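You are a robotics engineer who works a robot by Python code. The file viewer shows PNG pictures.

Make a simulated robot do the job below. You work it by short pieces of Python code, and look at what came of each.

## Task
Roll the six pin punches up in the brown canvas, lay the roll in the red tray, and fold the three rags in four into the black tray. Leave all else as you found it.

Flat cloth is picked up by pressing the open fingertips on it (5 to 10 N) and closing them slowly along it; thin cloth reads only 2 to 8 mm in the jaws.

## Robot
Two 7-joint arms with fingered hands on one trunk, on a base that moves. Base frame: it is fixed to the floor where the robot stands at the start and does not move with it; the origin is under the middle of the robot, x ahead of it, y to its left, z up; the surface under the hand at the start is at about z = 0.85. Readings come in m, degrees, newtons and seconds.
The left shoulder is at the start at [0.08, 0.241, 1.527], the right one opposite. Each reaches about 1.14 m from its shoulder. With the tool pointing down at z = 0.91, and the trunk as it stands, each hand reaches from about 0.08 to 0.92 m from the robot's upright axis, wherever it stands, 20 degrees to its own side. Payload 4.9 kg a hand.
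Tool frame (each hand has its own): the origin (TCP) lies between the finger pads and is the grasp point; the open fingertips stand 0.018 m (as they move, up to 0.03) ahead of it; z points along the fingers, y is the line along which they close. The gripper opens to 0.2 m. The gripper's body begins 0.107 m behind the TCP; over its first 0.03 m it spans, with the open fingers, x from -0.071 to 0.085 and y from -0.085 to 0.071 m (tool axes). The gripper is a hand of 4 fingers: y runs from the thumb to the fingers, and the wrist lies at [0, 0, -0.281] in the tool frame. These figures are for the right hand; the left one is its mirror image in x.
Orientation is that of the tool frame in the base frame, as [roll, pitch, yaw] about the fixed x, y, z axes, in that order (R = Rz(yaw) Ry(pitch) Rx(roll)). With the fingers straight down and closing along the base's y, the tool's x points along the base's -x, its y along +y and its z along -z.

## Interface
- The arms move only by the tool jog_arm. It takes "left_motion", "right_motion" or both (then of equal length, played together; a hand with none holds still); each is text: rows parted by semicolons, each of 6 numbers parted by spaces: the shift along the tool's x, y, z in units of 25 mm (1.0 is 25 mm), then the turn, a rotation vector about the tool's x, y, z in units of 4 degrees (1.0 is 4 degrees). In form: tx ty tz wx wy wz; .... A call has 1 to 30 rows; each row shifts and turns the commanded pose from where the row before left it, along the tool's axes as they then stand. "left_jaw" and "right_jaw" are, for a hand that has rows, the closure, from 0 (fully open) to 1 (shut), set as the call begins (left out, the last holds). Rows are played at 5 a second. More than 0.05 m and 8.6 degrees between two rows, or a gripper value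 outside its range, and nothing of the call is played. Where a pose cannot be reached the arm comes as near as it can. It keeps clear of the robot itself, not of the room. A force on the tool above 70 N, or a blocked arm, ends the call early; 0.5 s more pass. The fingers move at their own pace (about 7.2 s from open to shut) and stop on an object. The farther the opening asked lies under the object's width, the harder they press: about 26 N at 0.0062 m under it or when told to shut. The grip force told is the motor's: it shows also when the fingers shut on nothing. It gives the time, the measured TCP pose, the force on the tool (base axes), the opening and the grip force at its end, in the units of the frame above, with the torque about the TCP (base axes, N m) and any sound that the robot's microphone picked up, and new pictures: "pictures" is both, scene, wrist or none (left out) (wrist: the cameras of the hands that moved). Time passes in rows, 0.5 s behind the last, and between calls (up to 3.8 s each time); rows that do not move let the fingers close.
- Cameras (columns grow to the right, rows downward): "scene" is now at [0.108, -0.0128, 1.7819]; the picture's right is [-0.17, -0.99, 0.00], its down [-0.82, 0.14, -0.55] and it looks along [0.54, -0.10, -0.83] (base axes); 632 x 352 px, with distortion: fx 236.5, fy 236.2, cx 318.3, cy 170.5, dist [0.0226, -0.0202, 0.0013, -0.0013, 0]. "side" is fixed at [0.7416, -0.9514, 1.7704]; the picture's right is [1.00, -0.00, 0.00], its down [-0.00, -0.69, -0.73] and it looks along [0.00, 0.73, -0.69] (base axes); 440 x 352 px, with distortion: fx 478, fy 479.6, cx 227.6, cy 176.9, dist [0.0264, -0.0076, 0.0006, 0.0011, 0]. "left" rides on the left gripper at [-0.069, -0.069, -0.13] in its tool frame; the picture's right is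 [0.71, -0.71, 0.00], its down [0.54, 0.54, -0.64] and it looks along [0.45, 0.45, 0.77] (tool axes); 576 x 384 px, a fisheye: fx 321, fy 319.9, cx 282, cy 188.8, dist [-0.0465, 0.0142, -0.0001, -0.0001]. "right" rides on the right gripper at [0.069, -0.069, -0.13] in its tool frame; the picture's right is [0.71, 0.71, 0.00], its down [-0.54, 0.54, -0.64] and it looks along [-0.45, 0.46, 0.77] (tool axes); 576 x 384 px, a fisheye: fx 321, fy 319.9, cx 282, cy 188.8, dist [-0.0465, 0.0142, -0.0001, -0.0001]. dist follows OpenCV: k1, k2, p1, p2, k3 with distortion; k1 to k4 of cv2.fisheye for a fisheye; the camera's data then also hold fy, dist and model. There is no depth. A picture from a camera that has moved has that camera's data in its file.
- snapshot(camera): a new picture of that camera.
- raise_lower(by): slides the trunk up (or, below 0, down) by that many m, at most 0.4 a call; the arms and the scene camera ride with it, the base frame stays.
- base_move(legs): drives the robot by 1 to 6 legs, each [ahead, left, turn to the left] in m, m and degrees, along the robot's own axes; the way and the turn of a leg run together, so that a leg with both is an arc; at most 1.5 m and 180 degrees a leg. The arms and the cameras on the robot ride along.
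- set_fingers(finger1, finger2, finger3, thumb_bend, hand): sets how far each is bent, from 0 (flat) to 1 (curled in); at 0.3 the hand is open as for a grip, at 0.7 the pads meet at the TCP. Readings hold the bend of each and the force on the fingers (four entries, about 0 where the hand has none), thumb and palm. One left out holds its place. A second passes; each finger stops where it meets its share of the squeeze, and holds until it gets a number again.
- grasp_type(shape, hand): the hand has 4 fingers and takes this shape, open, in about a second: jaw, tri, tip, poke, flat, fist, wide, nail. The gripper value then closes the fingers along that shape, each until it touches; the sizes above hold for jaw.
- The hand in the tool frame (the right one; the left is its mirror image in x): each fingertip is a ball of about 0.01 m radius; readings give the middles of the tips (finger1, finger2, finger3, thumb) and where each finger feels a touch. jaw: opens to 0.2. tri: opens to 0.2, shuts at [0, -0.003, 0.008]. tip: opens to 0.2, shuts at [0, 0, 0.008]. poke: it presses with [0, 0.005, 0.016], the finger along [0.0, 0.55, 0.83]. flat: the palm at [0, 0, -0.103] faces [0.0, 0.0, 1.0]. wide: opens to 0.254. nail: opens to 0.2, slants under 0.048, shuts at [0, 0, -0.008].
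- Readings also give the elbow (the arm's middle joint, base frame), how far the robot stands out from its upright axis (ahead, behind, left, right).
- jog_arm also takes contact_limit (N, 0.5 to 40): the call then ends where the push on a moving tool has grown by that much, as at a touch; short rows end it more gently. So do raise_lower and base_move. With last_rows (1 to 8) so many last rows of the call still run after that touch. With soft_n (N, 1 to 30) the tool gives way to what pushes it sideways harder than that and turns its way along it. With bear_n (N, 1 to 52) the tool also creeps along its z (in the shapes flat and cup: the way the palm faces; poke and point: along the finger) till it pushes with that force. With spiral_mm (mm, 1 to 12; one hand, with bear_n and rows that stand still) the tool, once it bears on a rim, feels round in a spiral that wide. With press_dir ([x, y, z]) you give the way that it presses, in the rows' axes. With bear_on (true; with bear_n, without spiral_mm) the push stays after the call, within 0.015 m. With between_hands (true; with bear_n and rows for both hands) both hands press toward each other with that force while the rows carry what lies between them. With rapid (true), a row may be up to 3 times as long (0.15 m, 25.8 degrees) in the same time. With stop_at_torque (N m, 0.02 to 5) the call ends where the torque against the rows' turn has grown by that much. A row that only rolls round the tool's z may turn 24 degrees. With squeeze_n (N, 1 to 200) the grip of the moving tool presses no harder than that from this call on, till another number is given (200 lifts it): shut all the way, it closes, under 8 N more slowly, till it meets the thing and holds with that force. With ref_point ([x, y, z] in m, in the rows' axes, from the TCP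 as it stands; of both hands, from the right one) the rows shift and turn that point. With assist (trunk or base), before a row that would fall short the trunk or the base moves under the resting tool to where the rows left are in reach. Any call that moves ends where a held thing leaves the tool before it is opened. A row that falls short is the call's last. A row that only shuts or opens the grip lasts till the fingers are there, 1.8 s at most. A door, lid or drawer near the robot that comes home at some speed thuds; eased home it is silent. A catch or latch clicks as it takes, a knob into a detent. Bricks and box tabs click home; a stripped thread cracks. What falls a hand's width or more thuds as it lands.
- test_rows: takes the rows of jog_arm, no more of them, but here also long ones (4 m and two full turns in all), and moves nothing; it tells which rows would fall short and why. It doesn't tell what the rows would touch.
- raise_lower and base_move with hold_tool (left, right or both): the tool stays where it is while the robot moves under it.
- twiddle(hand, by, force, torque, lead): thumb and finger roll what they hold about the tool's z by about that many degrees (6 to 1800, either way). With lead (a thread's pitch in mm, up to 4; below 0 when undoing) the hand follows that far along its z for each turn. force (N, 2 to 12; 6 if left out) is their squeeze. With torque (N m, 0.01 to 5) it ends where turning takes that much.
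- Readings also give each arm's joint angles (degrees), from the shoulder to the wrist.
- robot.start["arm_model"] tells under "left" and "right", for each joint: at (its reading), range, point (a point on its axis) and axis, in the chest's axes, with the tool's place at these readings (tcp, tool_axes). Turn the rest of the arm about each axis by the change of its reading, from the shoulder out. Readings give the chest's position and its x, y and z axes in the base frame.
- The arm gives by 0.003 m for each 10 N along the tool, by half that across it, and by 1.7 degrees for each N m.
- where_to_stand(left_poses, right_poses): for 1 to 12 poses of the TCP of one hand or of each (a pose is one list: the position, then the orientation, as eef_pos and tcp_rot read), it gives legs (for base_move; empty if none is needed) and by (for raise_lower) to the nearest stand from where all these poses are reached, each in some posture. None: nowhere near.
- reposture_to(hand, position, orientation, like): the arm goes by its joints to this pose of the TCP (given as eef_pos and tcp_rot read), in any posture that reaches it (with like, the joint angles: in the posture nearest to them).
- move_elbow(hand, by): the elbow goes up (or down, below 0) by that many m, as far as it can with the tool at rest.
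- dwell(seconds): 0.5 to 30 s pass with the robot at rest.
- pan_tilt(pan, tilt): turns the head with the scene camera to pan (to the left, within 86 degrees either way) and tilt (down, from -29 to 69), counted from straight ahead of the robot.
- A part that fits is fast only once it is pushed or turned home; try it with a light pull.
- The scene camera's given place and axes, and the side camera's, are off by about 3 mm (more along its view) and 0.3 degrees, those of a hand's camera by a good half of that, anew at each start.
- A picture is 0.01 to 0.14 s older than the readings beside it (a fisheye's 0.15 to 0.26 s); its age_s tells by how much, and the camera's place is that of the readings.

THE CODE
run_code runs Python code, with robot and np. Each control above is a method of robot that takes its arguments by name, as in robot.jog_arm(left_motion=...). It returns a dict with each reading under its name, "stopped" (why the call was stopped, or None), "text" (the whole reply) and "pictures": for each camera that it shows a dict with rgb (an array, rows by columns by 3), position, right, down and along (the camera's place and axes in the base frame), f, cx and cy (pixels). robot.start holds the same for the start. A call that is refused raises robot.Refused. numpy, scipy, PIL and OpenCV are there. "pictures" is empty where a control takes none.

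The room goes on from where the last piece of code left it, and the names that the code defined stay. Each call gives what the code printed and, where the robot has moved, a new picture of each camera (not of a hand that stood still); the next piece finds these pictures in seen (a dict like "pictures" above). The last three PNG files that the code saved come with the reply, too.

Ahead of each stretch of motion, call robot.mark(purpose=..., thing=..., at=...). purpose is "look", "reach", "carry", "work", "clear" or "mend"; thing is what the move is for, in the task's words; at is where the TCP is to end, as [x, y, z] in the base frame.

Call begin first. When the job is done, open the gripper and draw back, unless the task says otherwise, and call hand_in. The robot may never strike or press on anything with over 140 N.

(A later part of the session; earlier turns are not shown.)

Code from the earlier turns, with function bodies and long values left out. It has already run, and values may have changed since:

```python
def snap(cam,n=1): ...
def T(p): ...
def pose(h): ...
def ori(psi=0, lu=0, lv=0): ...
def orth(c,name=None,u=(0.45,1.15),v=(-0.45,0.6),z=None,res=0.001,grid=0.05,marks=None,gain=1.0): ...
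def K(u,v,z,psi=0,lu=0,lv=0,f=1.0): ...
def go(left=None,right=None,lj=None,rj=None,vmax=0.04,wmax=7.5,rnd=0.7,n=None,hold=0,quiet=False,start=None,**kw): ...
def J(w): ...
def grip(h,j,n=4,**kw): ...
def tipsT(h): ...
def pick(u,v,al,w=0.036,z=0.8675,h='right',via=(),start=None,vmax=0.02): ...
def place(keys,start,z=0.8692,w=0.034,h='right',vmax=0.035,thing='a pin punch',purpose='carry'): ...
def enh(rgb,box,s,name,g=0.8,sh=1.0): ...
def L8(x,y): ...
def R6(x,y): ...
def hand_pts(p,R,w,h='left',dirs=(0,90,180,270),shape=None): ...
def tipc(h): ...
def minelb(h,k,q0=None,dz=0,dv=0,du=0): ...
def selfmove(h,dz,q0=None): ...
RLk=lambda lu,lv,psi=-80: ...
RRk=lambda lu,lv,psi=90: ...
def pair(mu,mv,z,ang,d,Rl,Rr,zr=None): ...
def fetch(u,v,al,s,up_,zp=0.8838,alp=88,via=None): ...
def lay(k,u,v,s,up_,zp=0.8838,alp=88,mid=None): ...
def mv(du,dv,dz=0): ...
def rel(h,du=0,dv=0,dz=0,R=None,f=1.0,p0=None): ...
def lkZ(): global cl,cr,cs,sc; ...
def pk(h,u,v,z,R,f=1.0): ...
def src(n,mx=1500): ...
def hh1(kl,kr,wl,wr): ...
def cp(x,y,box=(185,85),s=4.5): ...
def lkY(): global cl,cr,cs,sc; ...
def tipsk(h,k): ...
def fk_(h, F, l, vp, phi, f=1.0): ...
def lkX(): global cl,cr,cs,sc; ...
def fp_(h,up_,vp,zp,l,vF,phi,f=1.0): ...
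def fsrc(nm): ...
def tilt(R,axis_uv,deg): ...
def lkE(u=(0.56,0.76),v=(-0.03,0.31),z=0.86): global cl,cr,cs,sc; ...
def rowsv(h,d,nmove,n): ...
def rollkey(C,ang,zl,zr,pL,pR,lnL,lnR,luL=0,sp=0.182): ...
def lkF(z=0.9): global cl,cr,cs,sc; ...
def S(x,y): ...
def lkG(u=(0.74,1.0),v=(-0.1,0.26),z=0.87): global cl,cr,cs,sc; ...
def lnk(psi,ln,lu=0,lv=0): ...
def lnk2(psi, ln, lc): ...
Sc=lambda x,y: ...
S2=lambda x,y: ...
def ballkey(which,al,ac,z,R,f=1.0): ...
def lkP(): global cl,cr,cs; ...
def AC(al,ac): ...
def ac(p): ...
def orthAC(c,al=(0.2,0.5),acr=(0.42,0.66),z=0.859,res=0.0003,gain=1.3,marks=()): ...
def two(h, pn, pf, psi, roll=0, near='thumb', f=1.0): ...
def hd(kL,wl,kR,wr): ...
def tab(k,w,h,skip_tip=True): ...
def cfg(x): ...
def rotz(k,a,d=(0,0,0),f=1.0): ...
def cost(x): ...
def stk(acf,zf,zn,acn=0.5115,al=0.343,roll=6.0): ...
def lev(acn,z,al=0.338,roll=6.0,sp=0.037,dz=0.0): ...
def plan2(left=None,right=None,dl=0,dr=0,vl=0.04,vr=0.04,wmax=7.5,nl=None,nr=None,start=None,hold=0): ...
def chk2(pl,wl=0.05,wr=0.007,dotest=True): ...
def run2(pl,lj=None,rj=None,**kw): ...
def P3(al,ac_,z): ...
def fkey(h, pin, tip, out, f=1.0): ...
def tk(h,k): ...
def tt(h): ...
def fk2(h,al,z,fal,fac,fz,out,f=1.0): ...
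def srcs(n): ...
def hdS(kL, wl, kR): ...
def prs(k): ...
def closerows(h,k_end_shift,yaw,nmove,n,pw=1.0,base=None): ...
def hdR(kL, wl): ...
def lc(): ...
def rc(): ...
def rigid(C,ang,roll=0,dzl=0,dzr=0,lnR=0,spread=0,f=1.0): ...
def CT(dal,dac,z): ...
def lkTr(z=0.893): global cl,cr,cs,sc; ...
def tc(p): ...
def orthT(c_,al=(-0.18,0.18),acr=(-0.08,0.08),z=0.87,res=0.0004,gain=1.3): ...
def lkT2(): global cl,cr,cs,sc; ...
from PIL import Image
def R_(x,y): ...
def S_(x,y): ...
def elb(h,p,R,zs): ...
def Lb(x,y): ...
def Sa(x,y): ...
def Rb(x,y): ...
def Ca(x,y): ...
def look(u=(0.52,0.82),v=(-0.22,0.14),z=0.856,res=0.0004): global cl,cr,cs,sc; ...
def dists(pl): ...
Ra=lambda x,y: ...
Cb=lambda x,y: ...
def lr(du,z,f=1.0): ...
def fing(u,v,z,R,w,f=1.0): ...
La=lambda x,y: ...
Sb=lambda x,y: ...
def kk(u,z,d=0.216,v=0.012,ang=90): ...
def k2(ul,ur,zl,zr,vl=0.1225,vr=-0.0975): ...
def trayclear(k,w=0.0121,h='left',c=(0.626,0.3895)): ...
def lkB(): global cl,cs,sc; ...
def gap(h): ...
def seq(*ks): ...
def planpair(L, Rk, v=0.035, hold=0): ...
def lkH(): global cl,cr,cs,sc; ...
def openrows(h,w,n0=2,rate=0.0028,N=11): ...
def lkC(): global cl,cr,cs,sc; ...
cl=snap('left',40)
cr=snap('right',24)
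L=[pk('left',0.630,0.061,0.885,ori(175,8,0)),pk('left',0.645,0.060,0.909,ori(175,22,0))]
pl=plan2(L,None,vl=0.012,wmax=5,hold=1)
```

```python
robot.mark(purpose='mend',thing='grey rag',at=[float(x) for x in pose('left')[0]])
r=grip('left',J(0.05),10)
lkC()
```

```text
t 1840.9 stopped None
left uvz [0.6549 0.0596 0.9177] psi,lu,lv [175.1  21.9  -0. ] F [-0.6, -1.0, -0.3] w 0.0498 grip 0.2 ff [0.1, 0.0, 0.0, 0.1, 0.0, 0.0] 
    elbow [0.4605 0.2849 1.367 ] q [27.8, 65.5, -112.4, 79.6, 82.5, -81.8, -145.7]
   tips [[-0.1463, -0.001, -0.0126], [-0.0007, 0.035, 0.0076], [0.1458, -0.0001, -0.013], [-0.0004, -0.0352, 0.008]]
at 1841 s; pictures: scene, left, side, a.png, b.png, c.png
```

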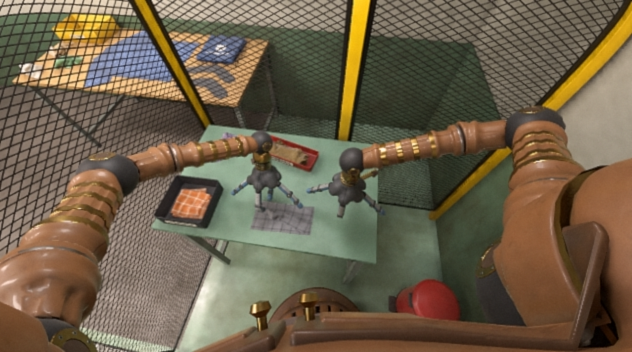

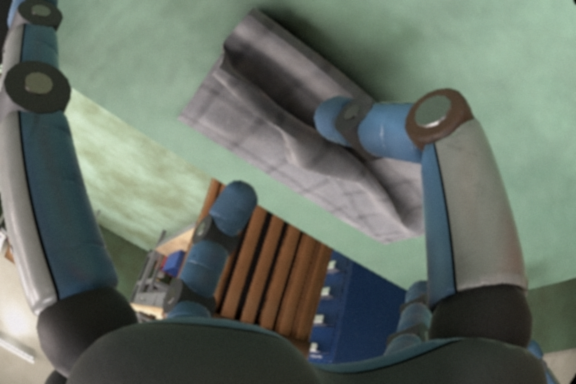

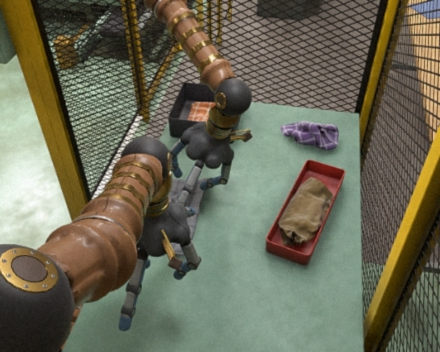

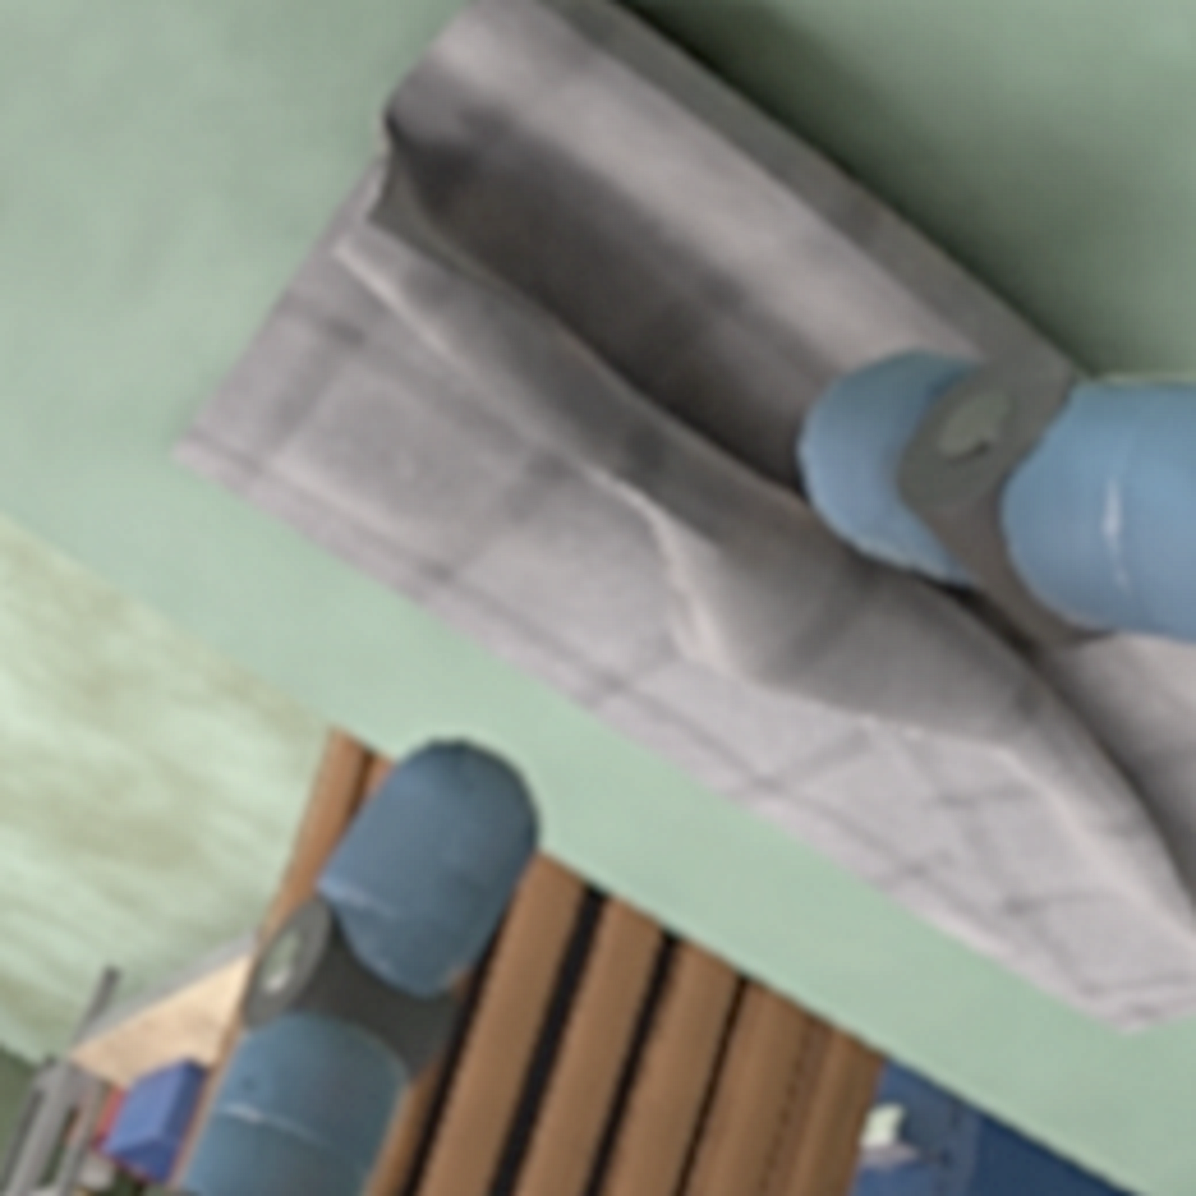

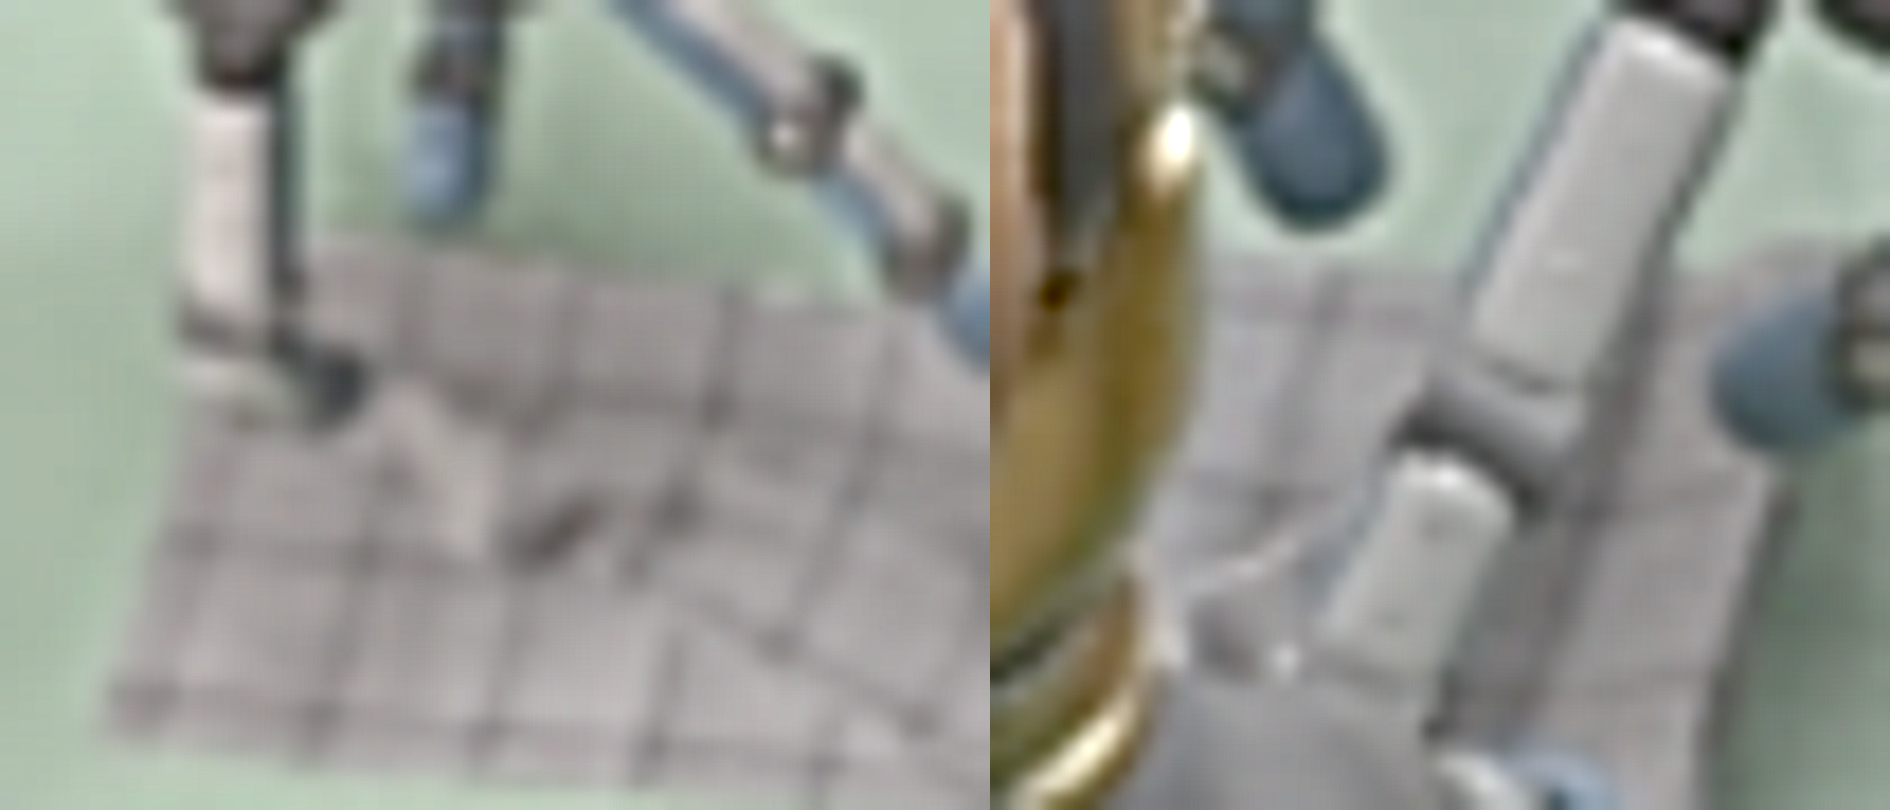

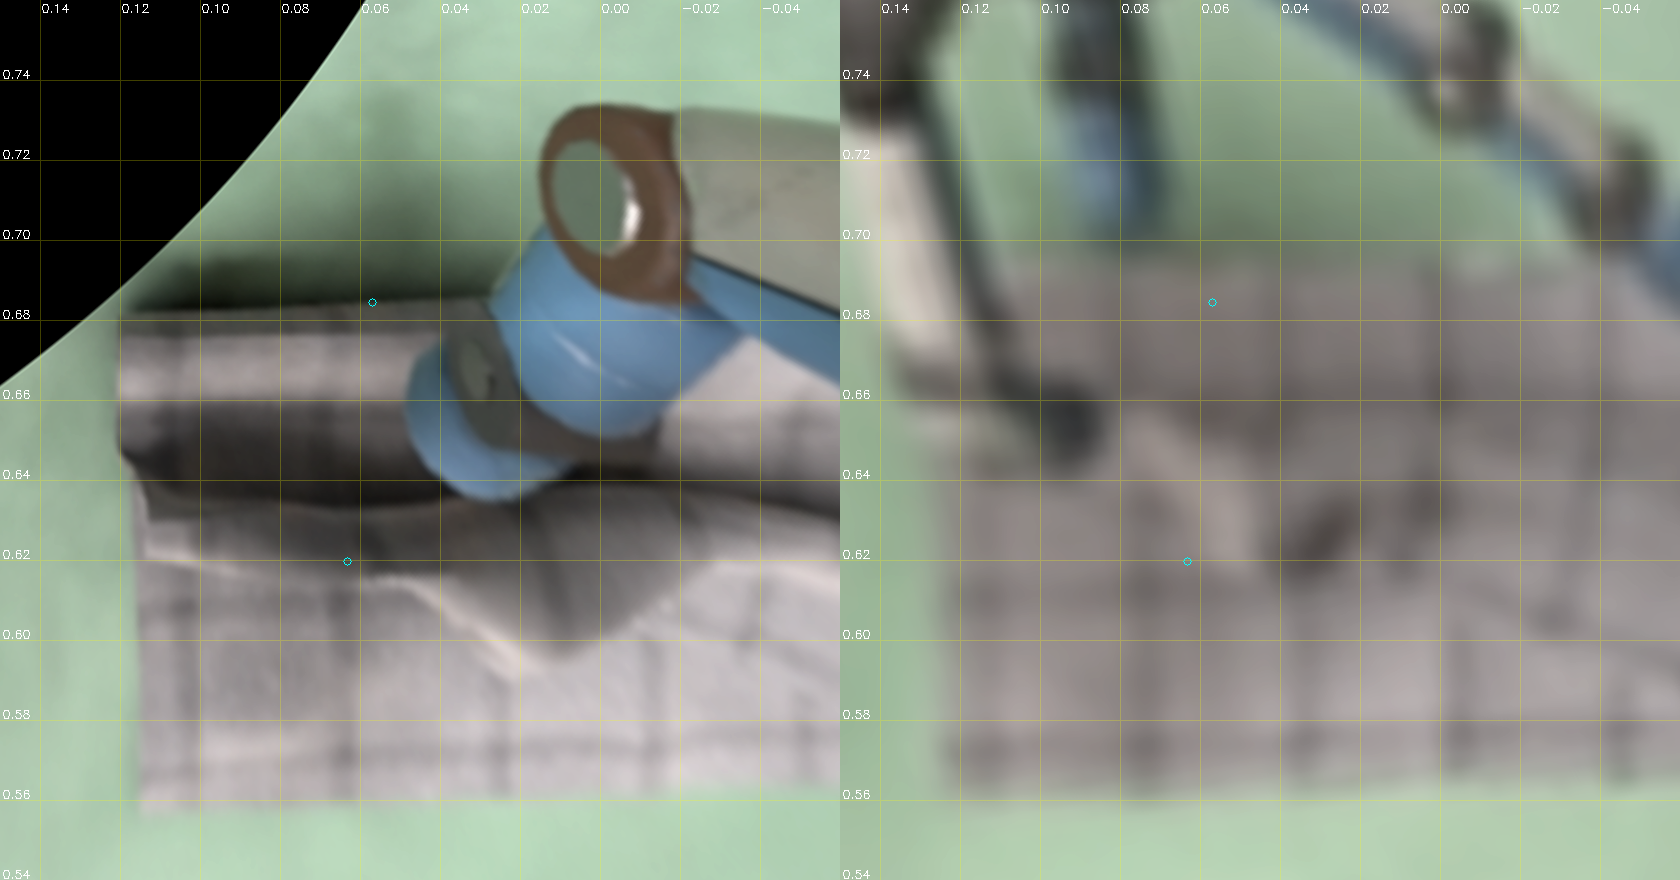

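```python
L=[K(0.645,0.058,0.932,200,12,0),K(0.615,0.05,0.925,272)]
pl=plan2(L,None,vl=0.03,hold=0)
chk2(pl,wl=0.05,wr=0.053)
robot.mark(purpose='look',thing='grey rag',at=[float(x) for x in L[-1][0]])
r=run2(pl)
cl=snap('left',20);sc=snap('scene',24);cr=snap('right',12)
enh(cl['rgb'],(150,0,480,280),4.4,'a.png',g=0.7,sh=1.0)
Image.fromarray(np.hstack([orth(c,None,u=(0.54,0.74),v=(-0.16,0.15),z=0.855,res=0.00033,gain=1.2,grid=0.02) for c in (cl,cr)])).save('c.png')
```

```text
hand-hand [47, 43, 40, 40, 44, 52, 63, 75, 87, 100, 113, 111, 106, 102, 101]
left black,red,table,lf,bf [ 73.4 116.8  41.  349.2 321. ] [0 9 0 0 0]
   elbow v 0.286 0.339 q [  50.   53. -112.  106.   48.  -82.  -40.]
every row is in reach
t 1845.0 stopped None
left uvz [0.6149 0.0494 0.9245] psi,lu,lv [-87.9   0.1  -0.2] F [-0.4, -1.9, -0.6] w 0.0498 grip 0.1 ff [0.0, 0.0, 0.1, 0.0, 0.0, 0.1] 
    elbow [0.3306 0.3396 1.299 ] q [48.7, 55.6, -113.9, 106.6, 49.6, -80.9, -37.2]
    err left [-0.0001 -0.0006 -0.0005] 0.24 rows 15
    ['stops so far: 1']
at 1845 s; pictures: scene, left, side, a.png, c.png
```

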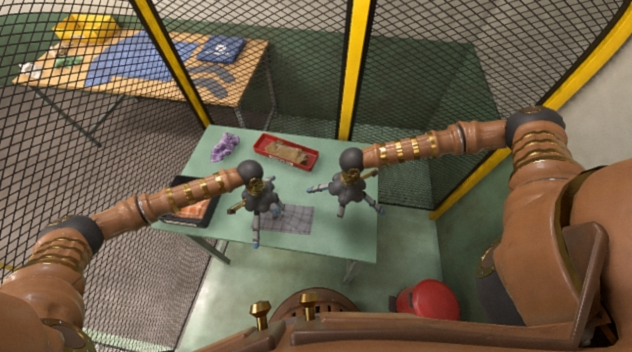

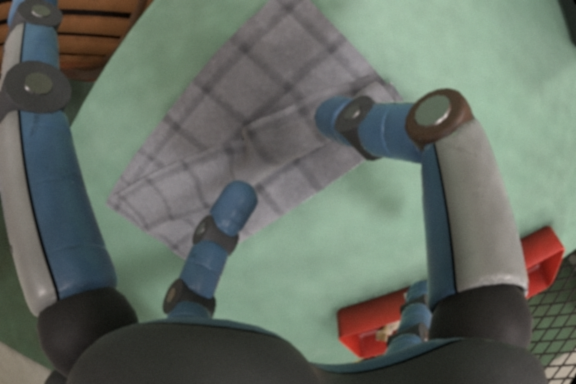

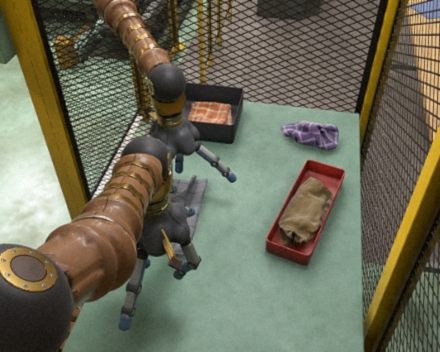

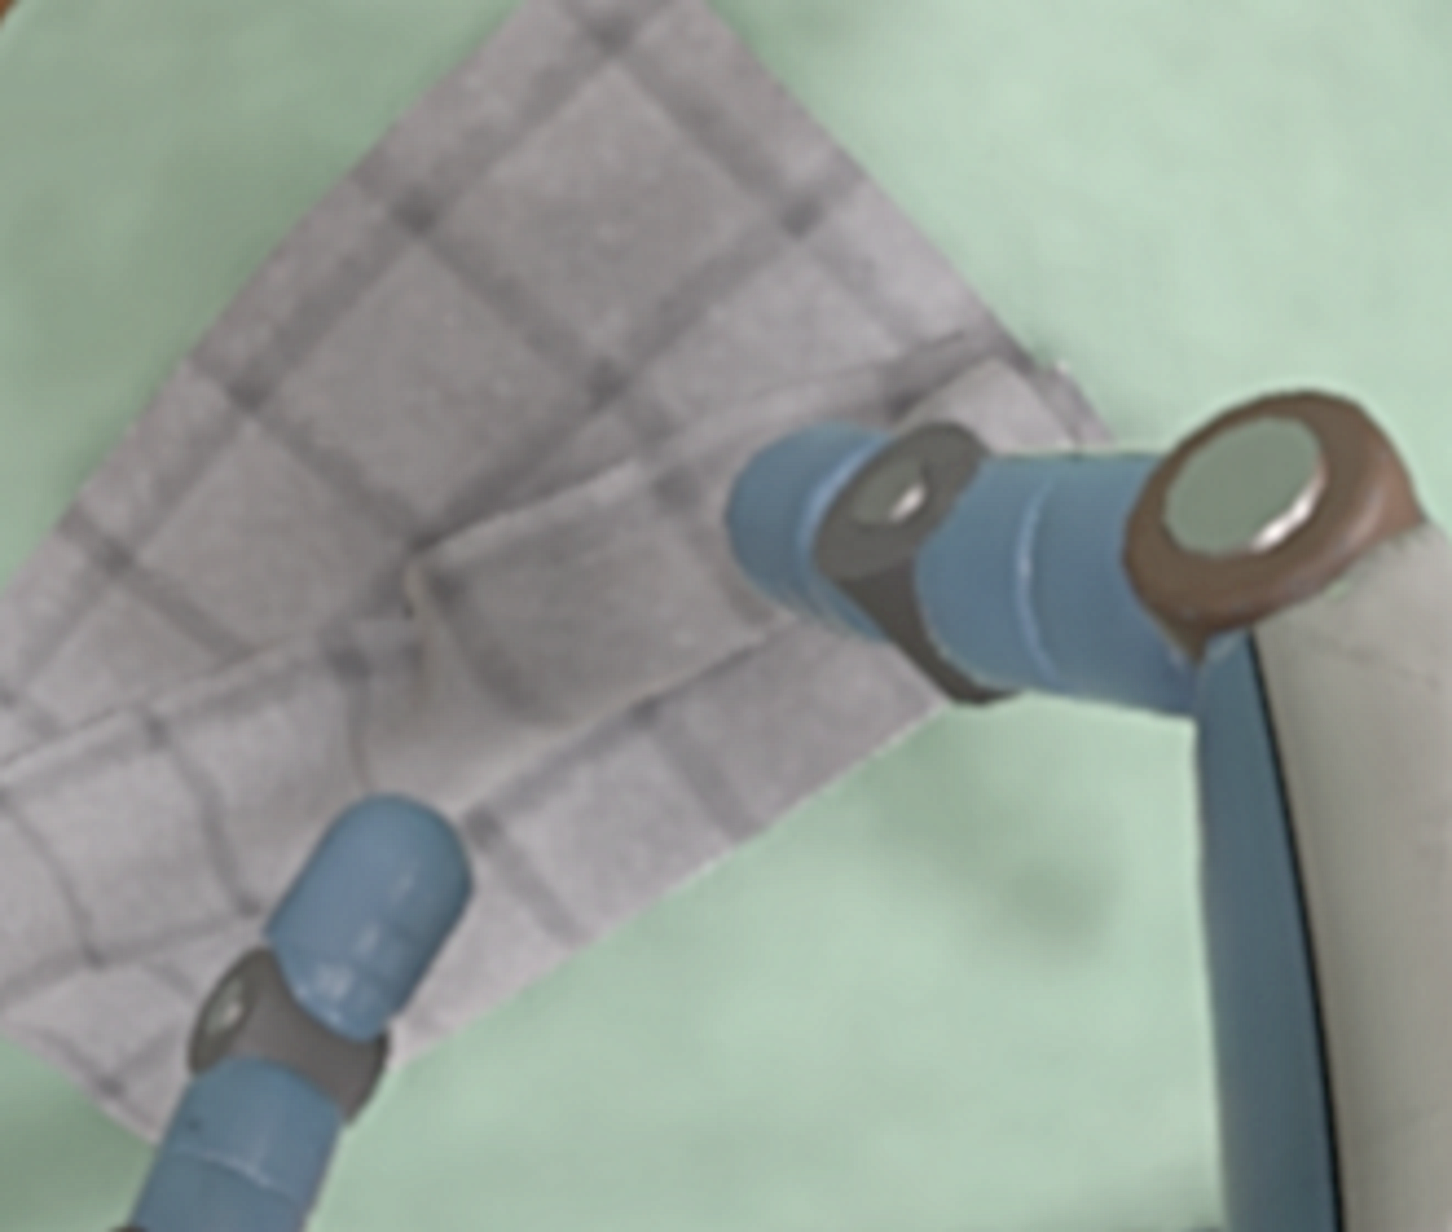

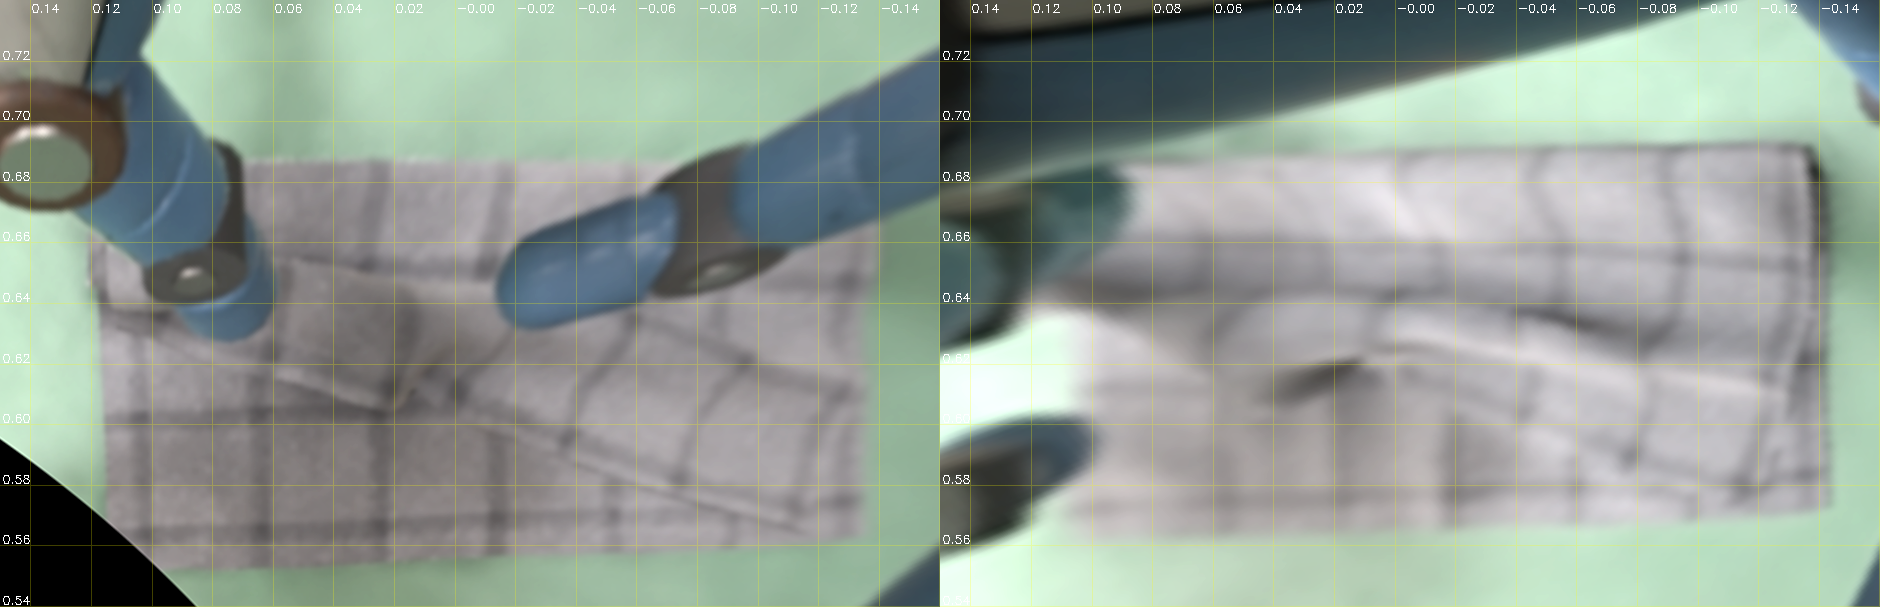

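```python
Rm=ori(178)
L=[K(0.64,0.07,0.925,215),fing(0.629,0.078,0.895,Rm,0.028),fing(0.629,0.078,0.875,Rm,0.028,0.6),fing(0.629,0.078,0.8612,Rm,0.028,0.3)]
pl=plan2(L,None,vl=0.025,hold=1)
chk2(pl,wl=0.03,wr=0.053,dotest=False)
robot.mark(purpose='mend',thing='grey rag',at=[float(x) for x in L[-1][0]])
r=run2(pl,lj=J(0.028))
print(tipsT('left'))
lkC()
```

```text
hand-hand [106, 111, 117, 116, 105, 93, 82, 72, 63, 57, 56, 59, 65, 74, 82, 88, 92, 93, 93]
left black,red,table,lf,bf [ 55.4 119.8  15.3 331.4 355.8] [16  3 17 16  1]
   elbow v 0.333 0.354 q [  36.   69. -125.   93.   63.  -59. -128.]
t 1848.9 stopped None
left uvz [0.6532 0.0767 0.8706] psi,lu,lv [178.3   0.3   0.2] F [0.6, -0.7, 3.0] w 0.0271 grip 0.0 ff [0.0, 0.0, 0.0, 0.1, 0.1, 0.0] 
    elbow [0.4219 0.3348 1.384 ] q [35.9, 69.1, -125.8, 94.1, 62.7, -58.7, -127.1]
    err left [ 0.0002 -0.0004  0.0014] 0.47 rows 19
    ['stops so far: 1']
[array([0.6569, 0.2211, 0.8821]), array([0.6294, 0.0778, 0.8619]), array([ 0.6491, -0.069 ,  0.8841]), array([0.6767, 0.0763, 0.8624])]
at 1849 s; pictures: scene, left, side, a.png, b.png, c.png
```

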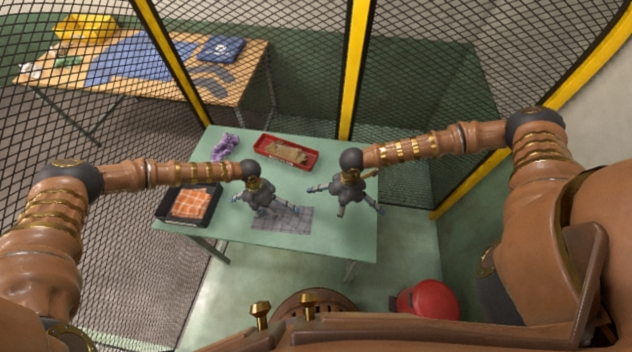

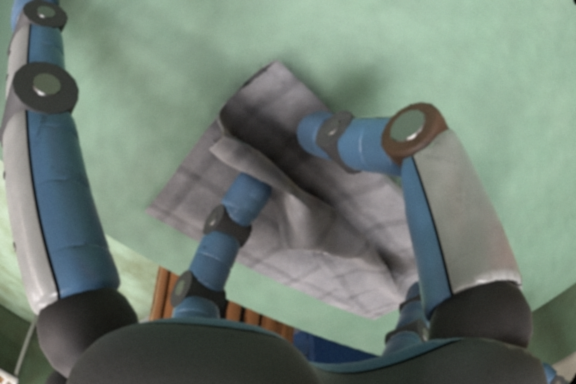

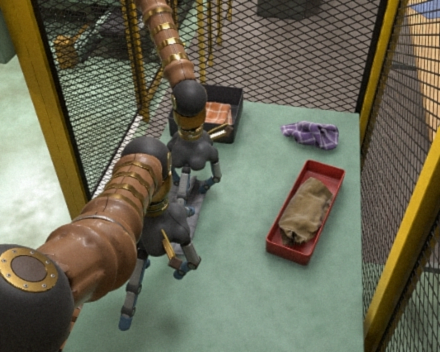

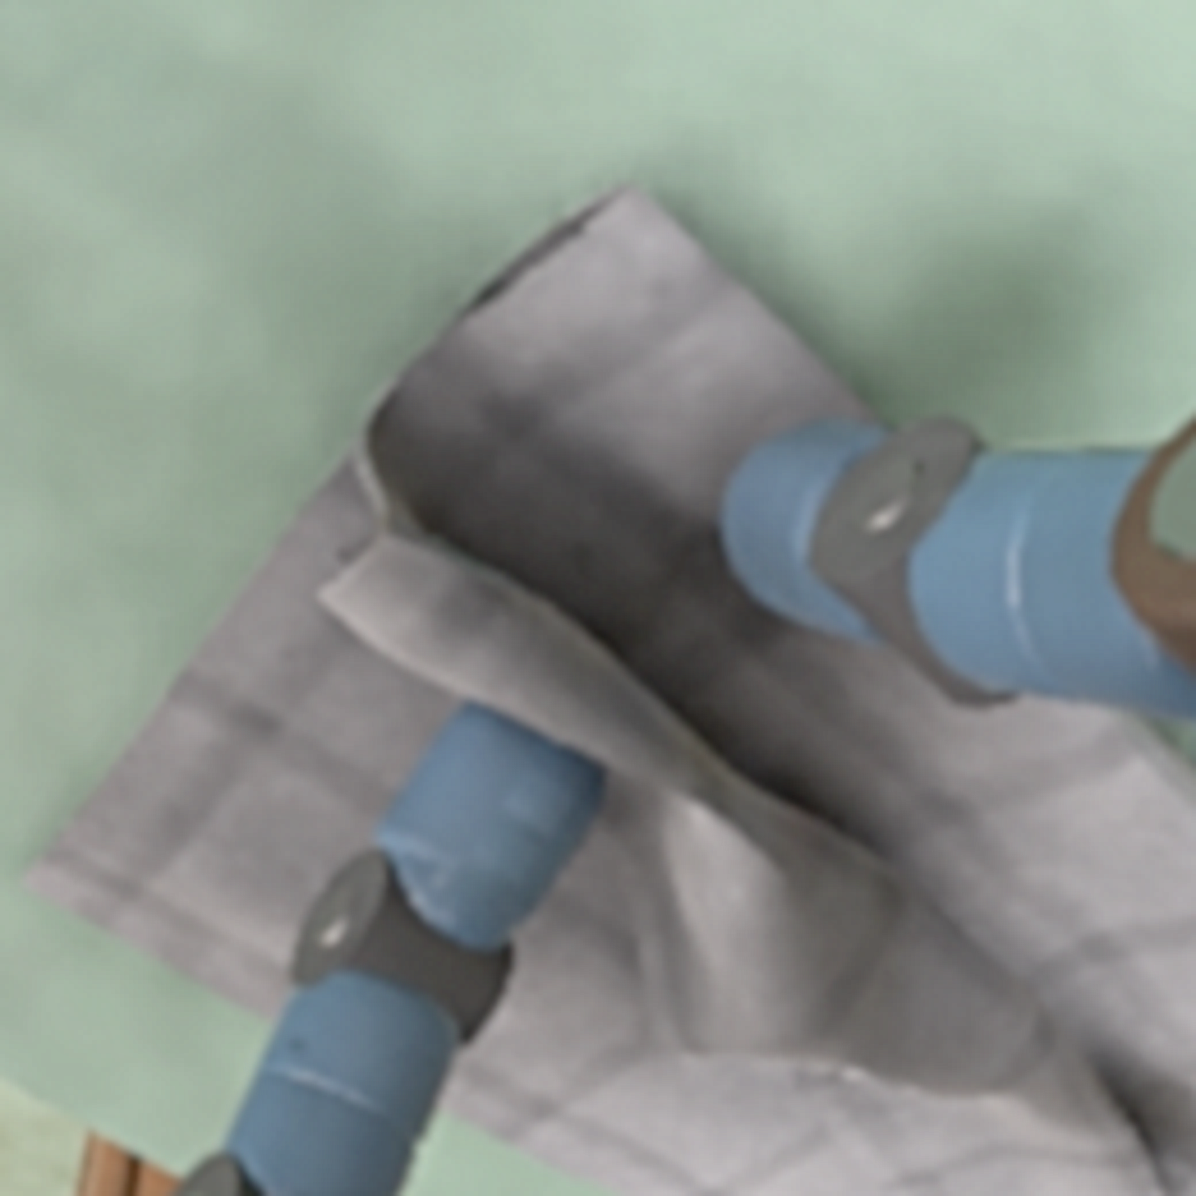

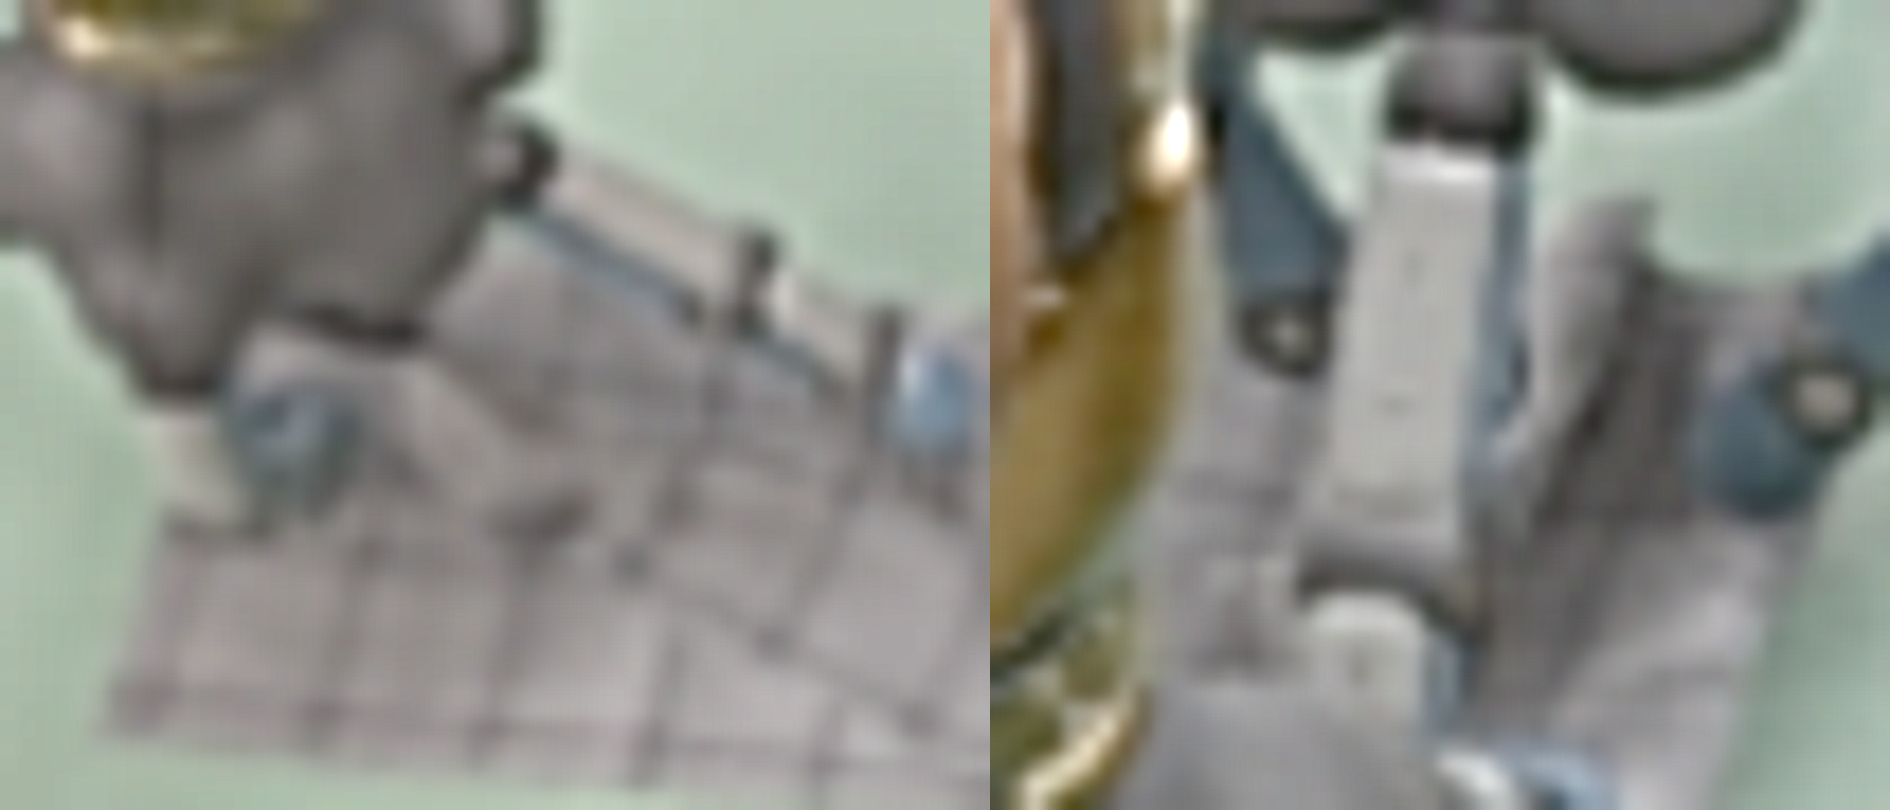

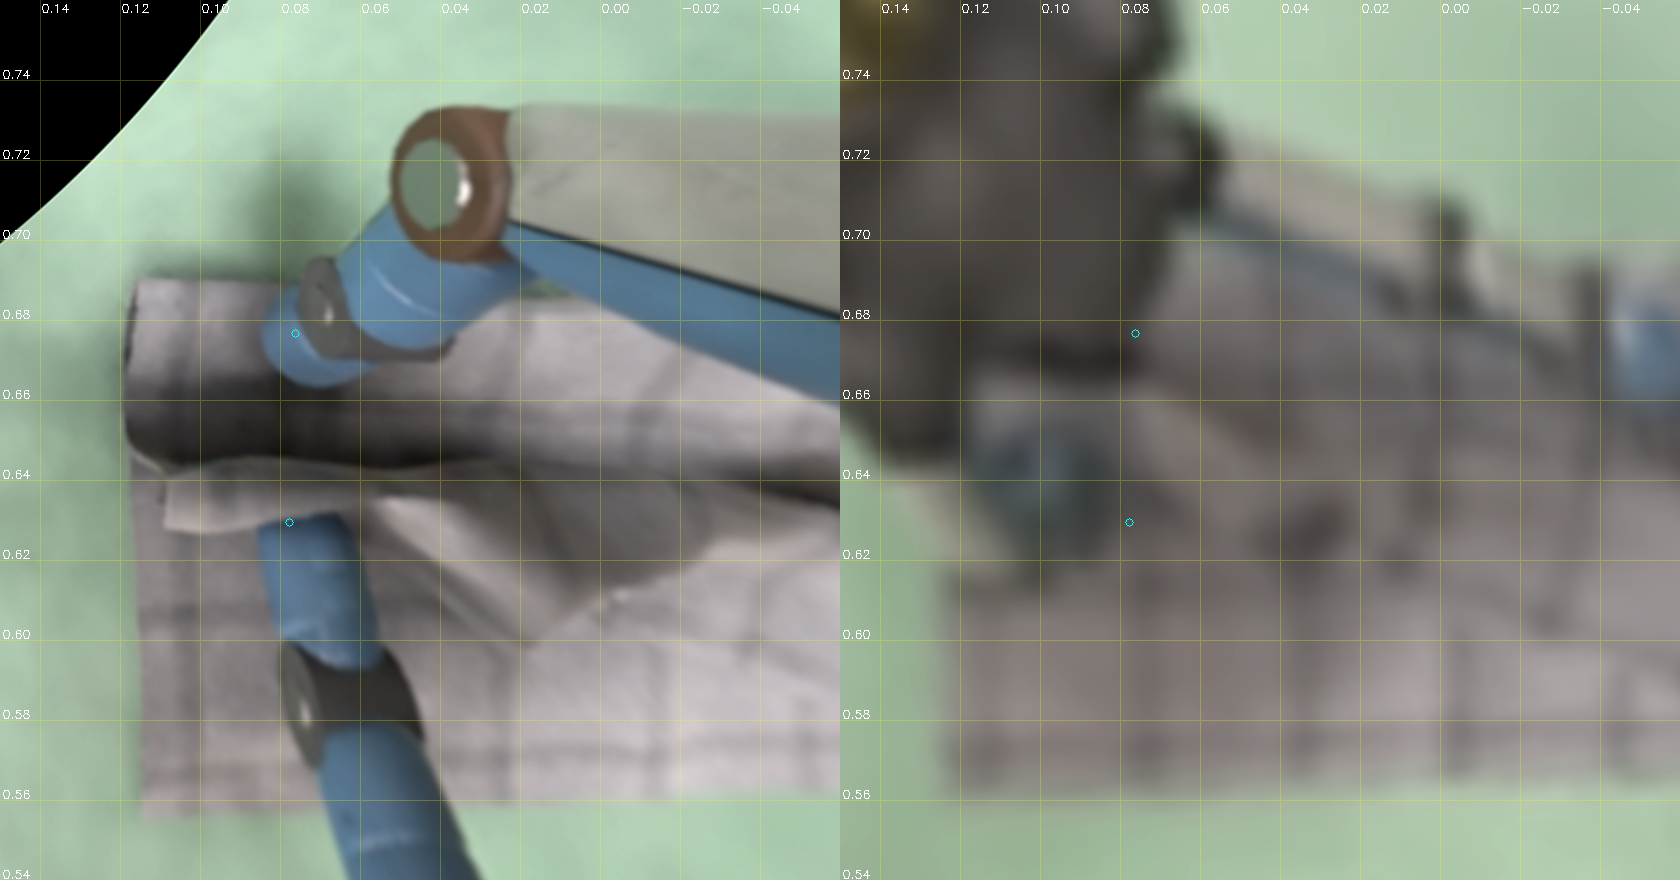

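```python
p,R=pose('left');y=R.apply([0,1,0])
tgt=p+y*0.0125
robot.mark(purpose='mend',thing='grey rag',at=[float(x) for x in tgt])
r=go(left=[(tgt,R,1.0)],lj=J(0.052),n=5,hold=2,bear_n=3.5)
print(tipsT('left'))
lkC()
```

```text
t 1850.8 stopped None
left uvz [0.6402 0.077  0.8686] psi,lu,lv [177.9   0.2   0.2] F [-0.9, -0.5, 6.2] w 0.0469 grip 0.1 ff [0.0, 0.1, 0.1, 0.0, 0.0, 0.0] 
    elbow [0.4149 0.3397 1.383 ] q [37.0, 69.0, -126.8, 95.8, 61.1, -58.6, -126.2]
    err left [-0.0005 -0.0001 -0.0021] 0.41 rows 7
    ["left joints allow a turn about the tool's z of: [60.0, -350.0]", 'stops so far: 1']
[array([0.6452, 0.2183, 0.8768]), array([0.6112, 0.0779, 0.863 ]), array([ 0.6348, -0.0669,  0.8809]), array([0.6703, 0.0756, 0.8621])]
at 1851 s; pictures: scene, left, side, a.png, b.png, c.png
```

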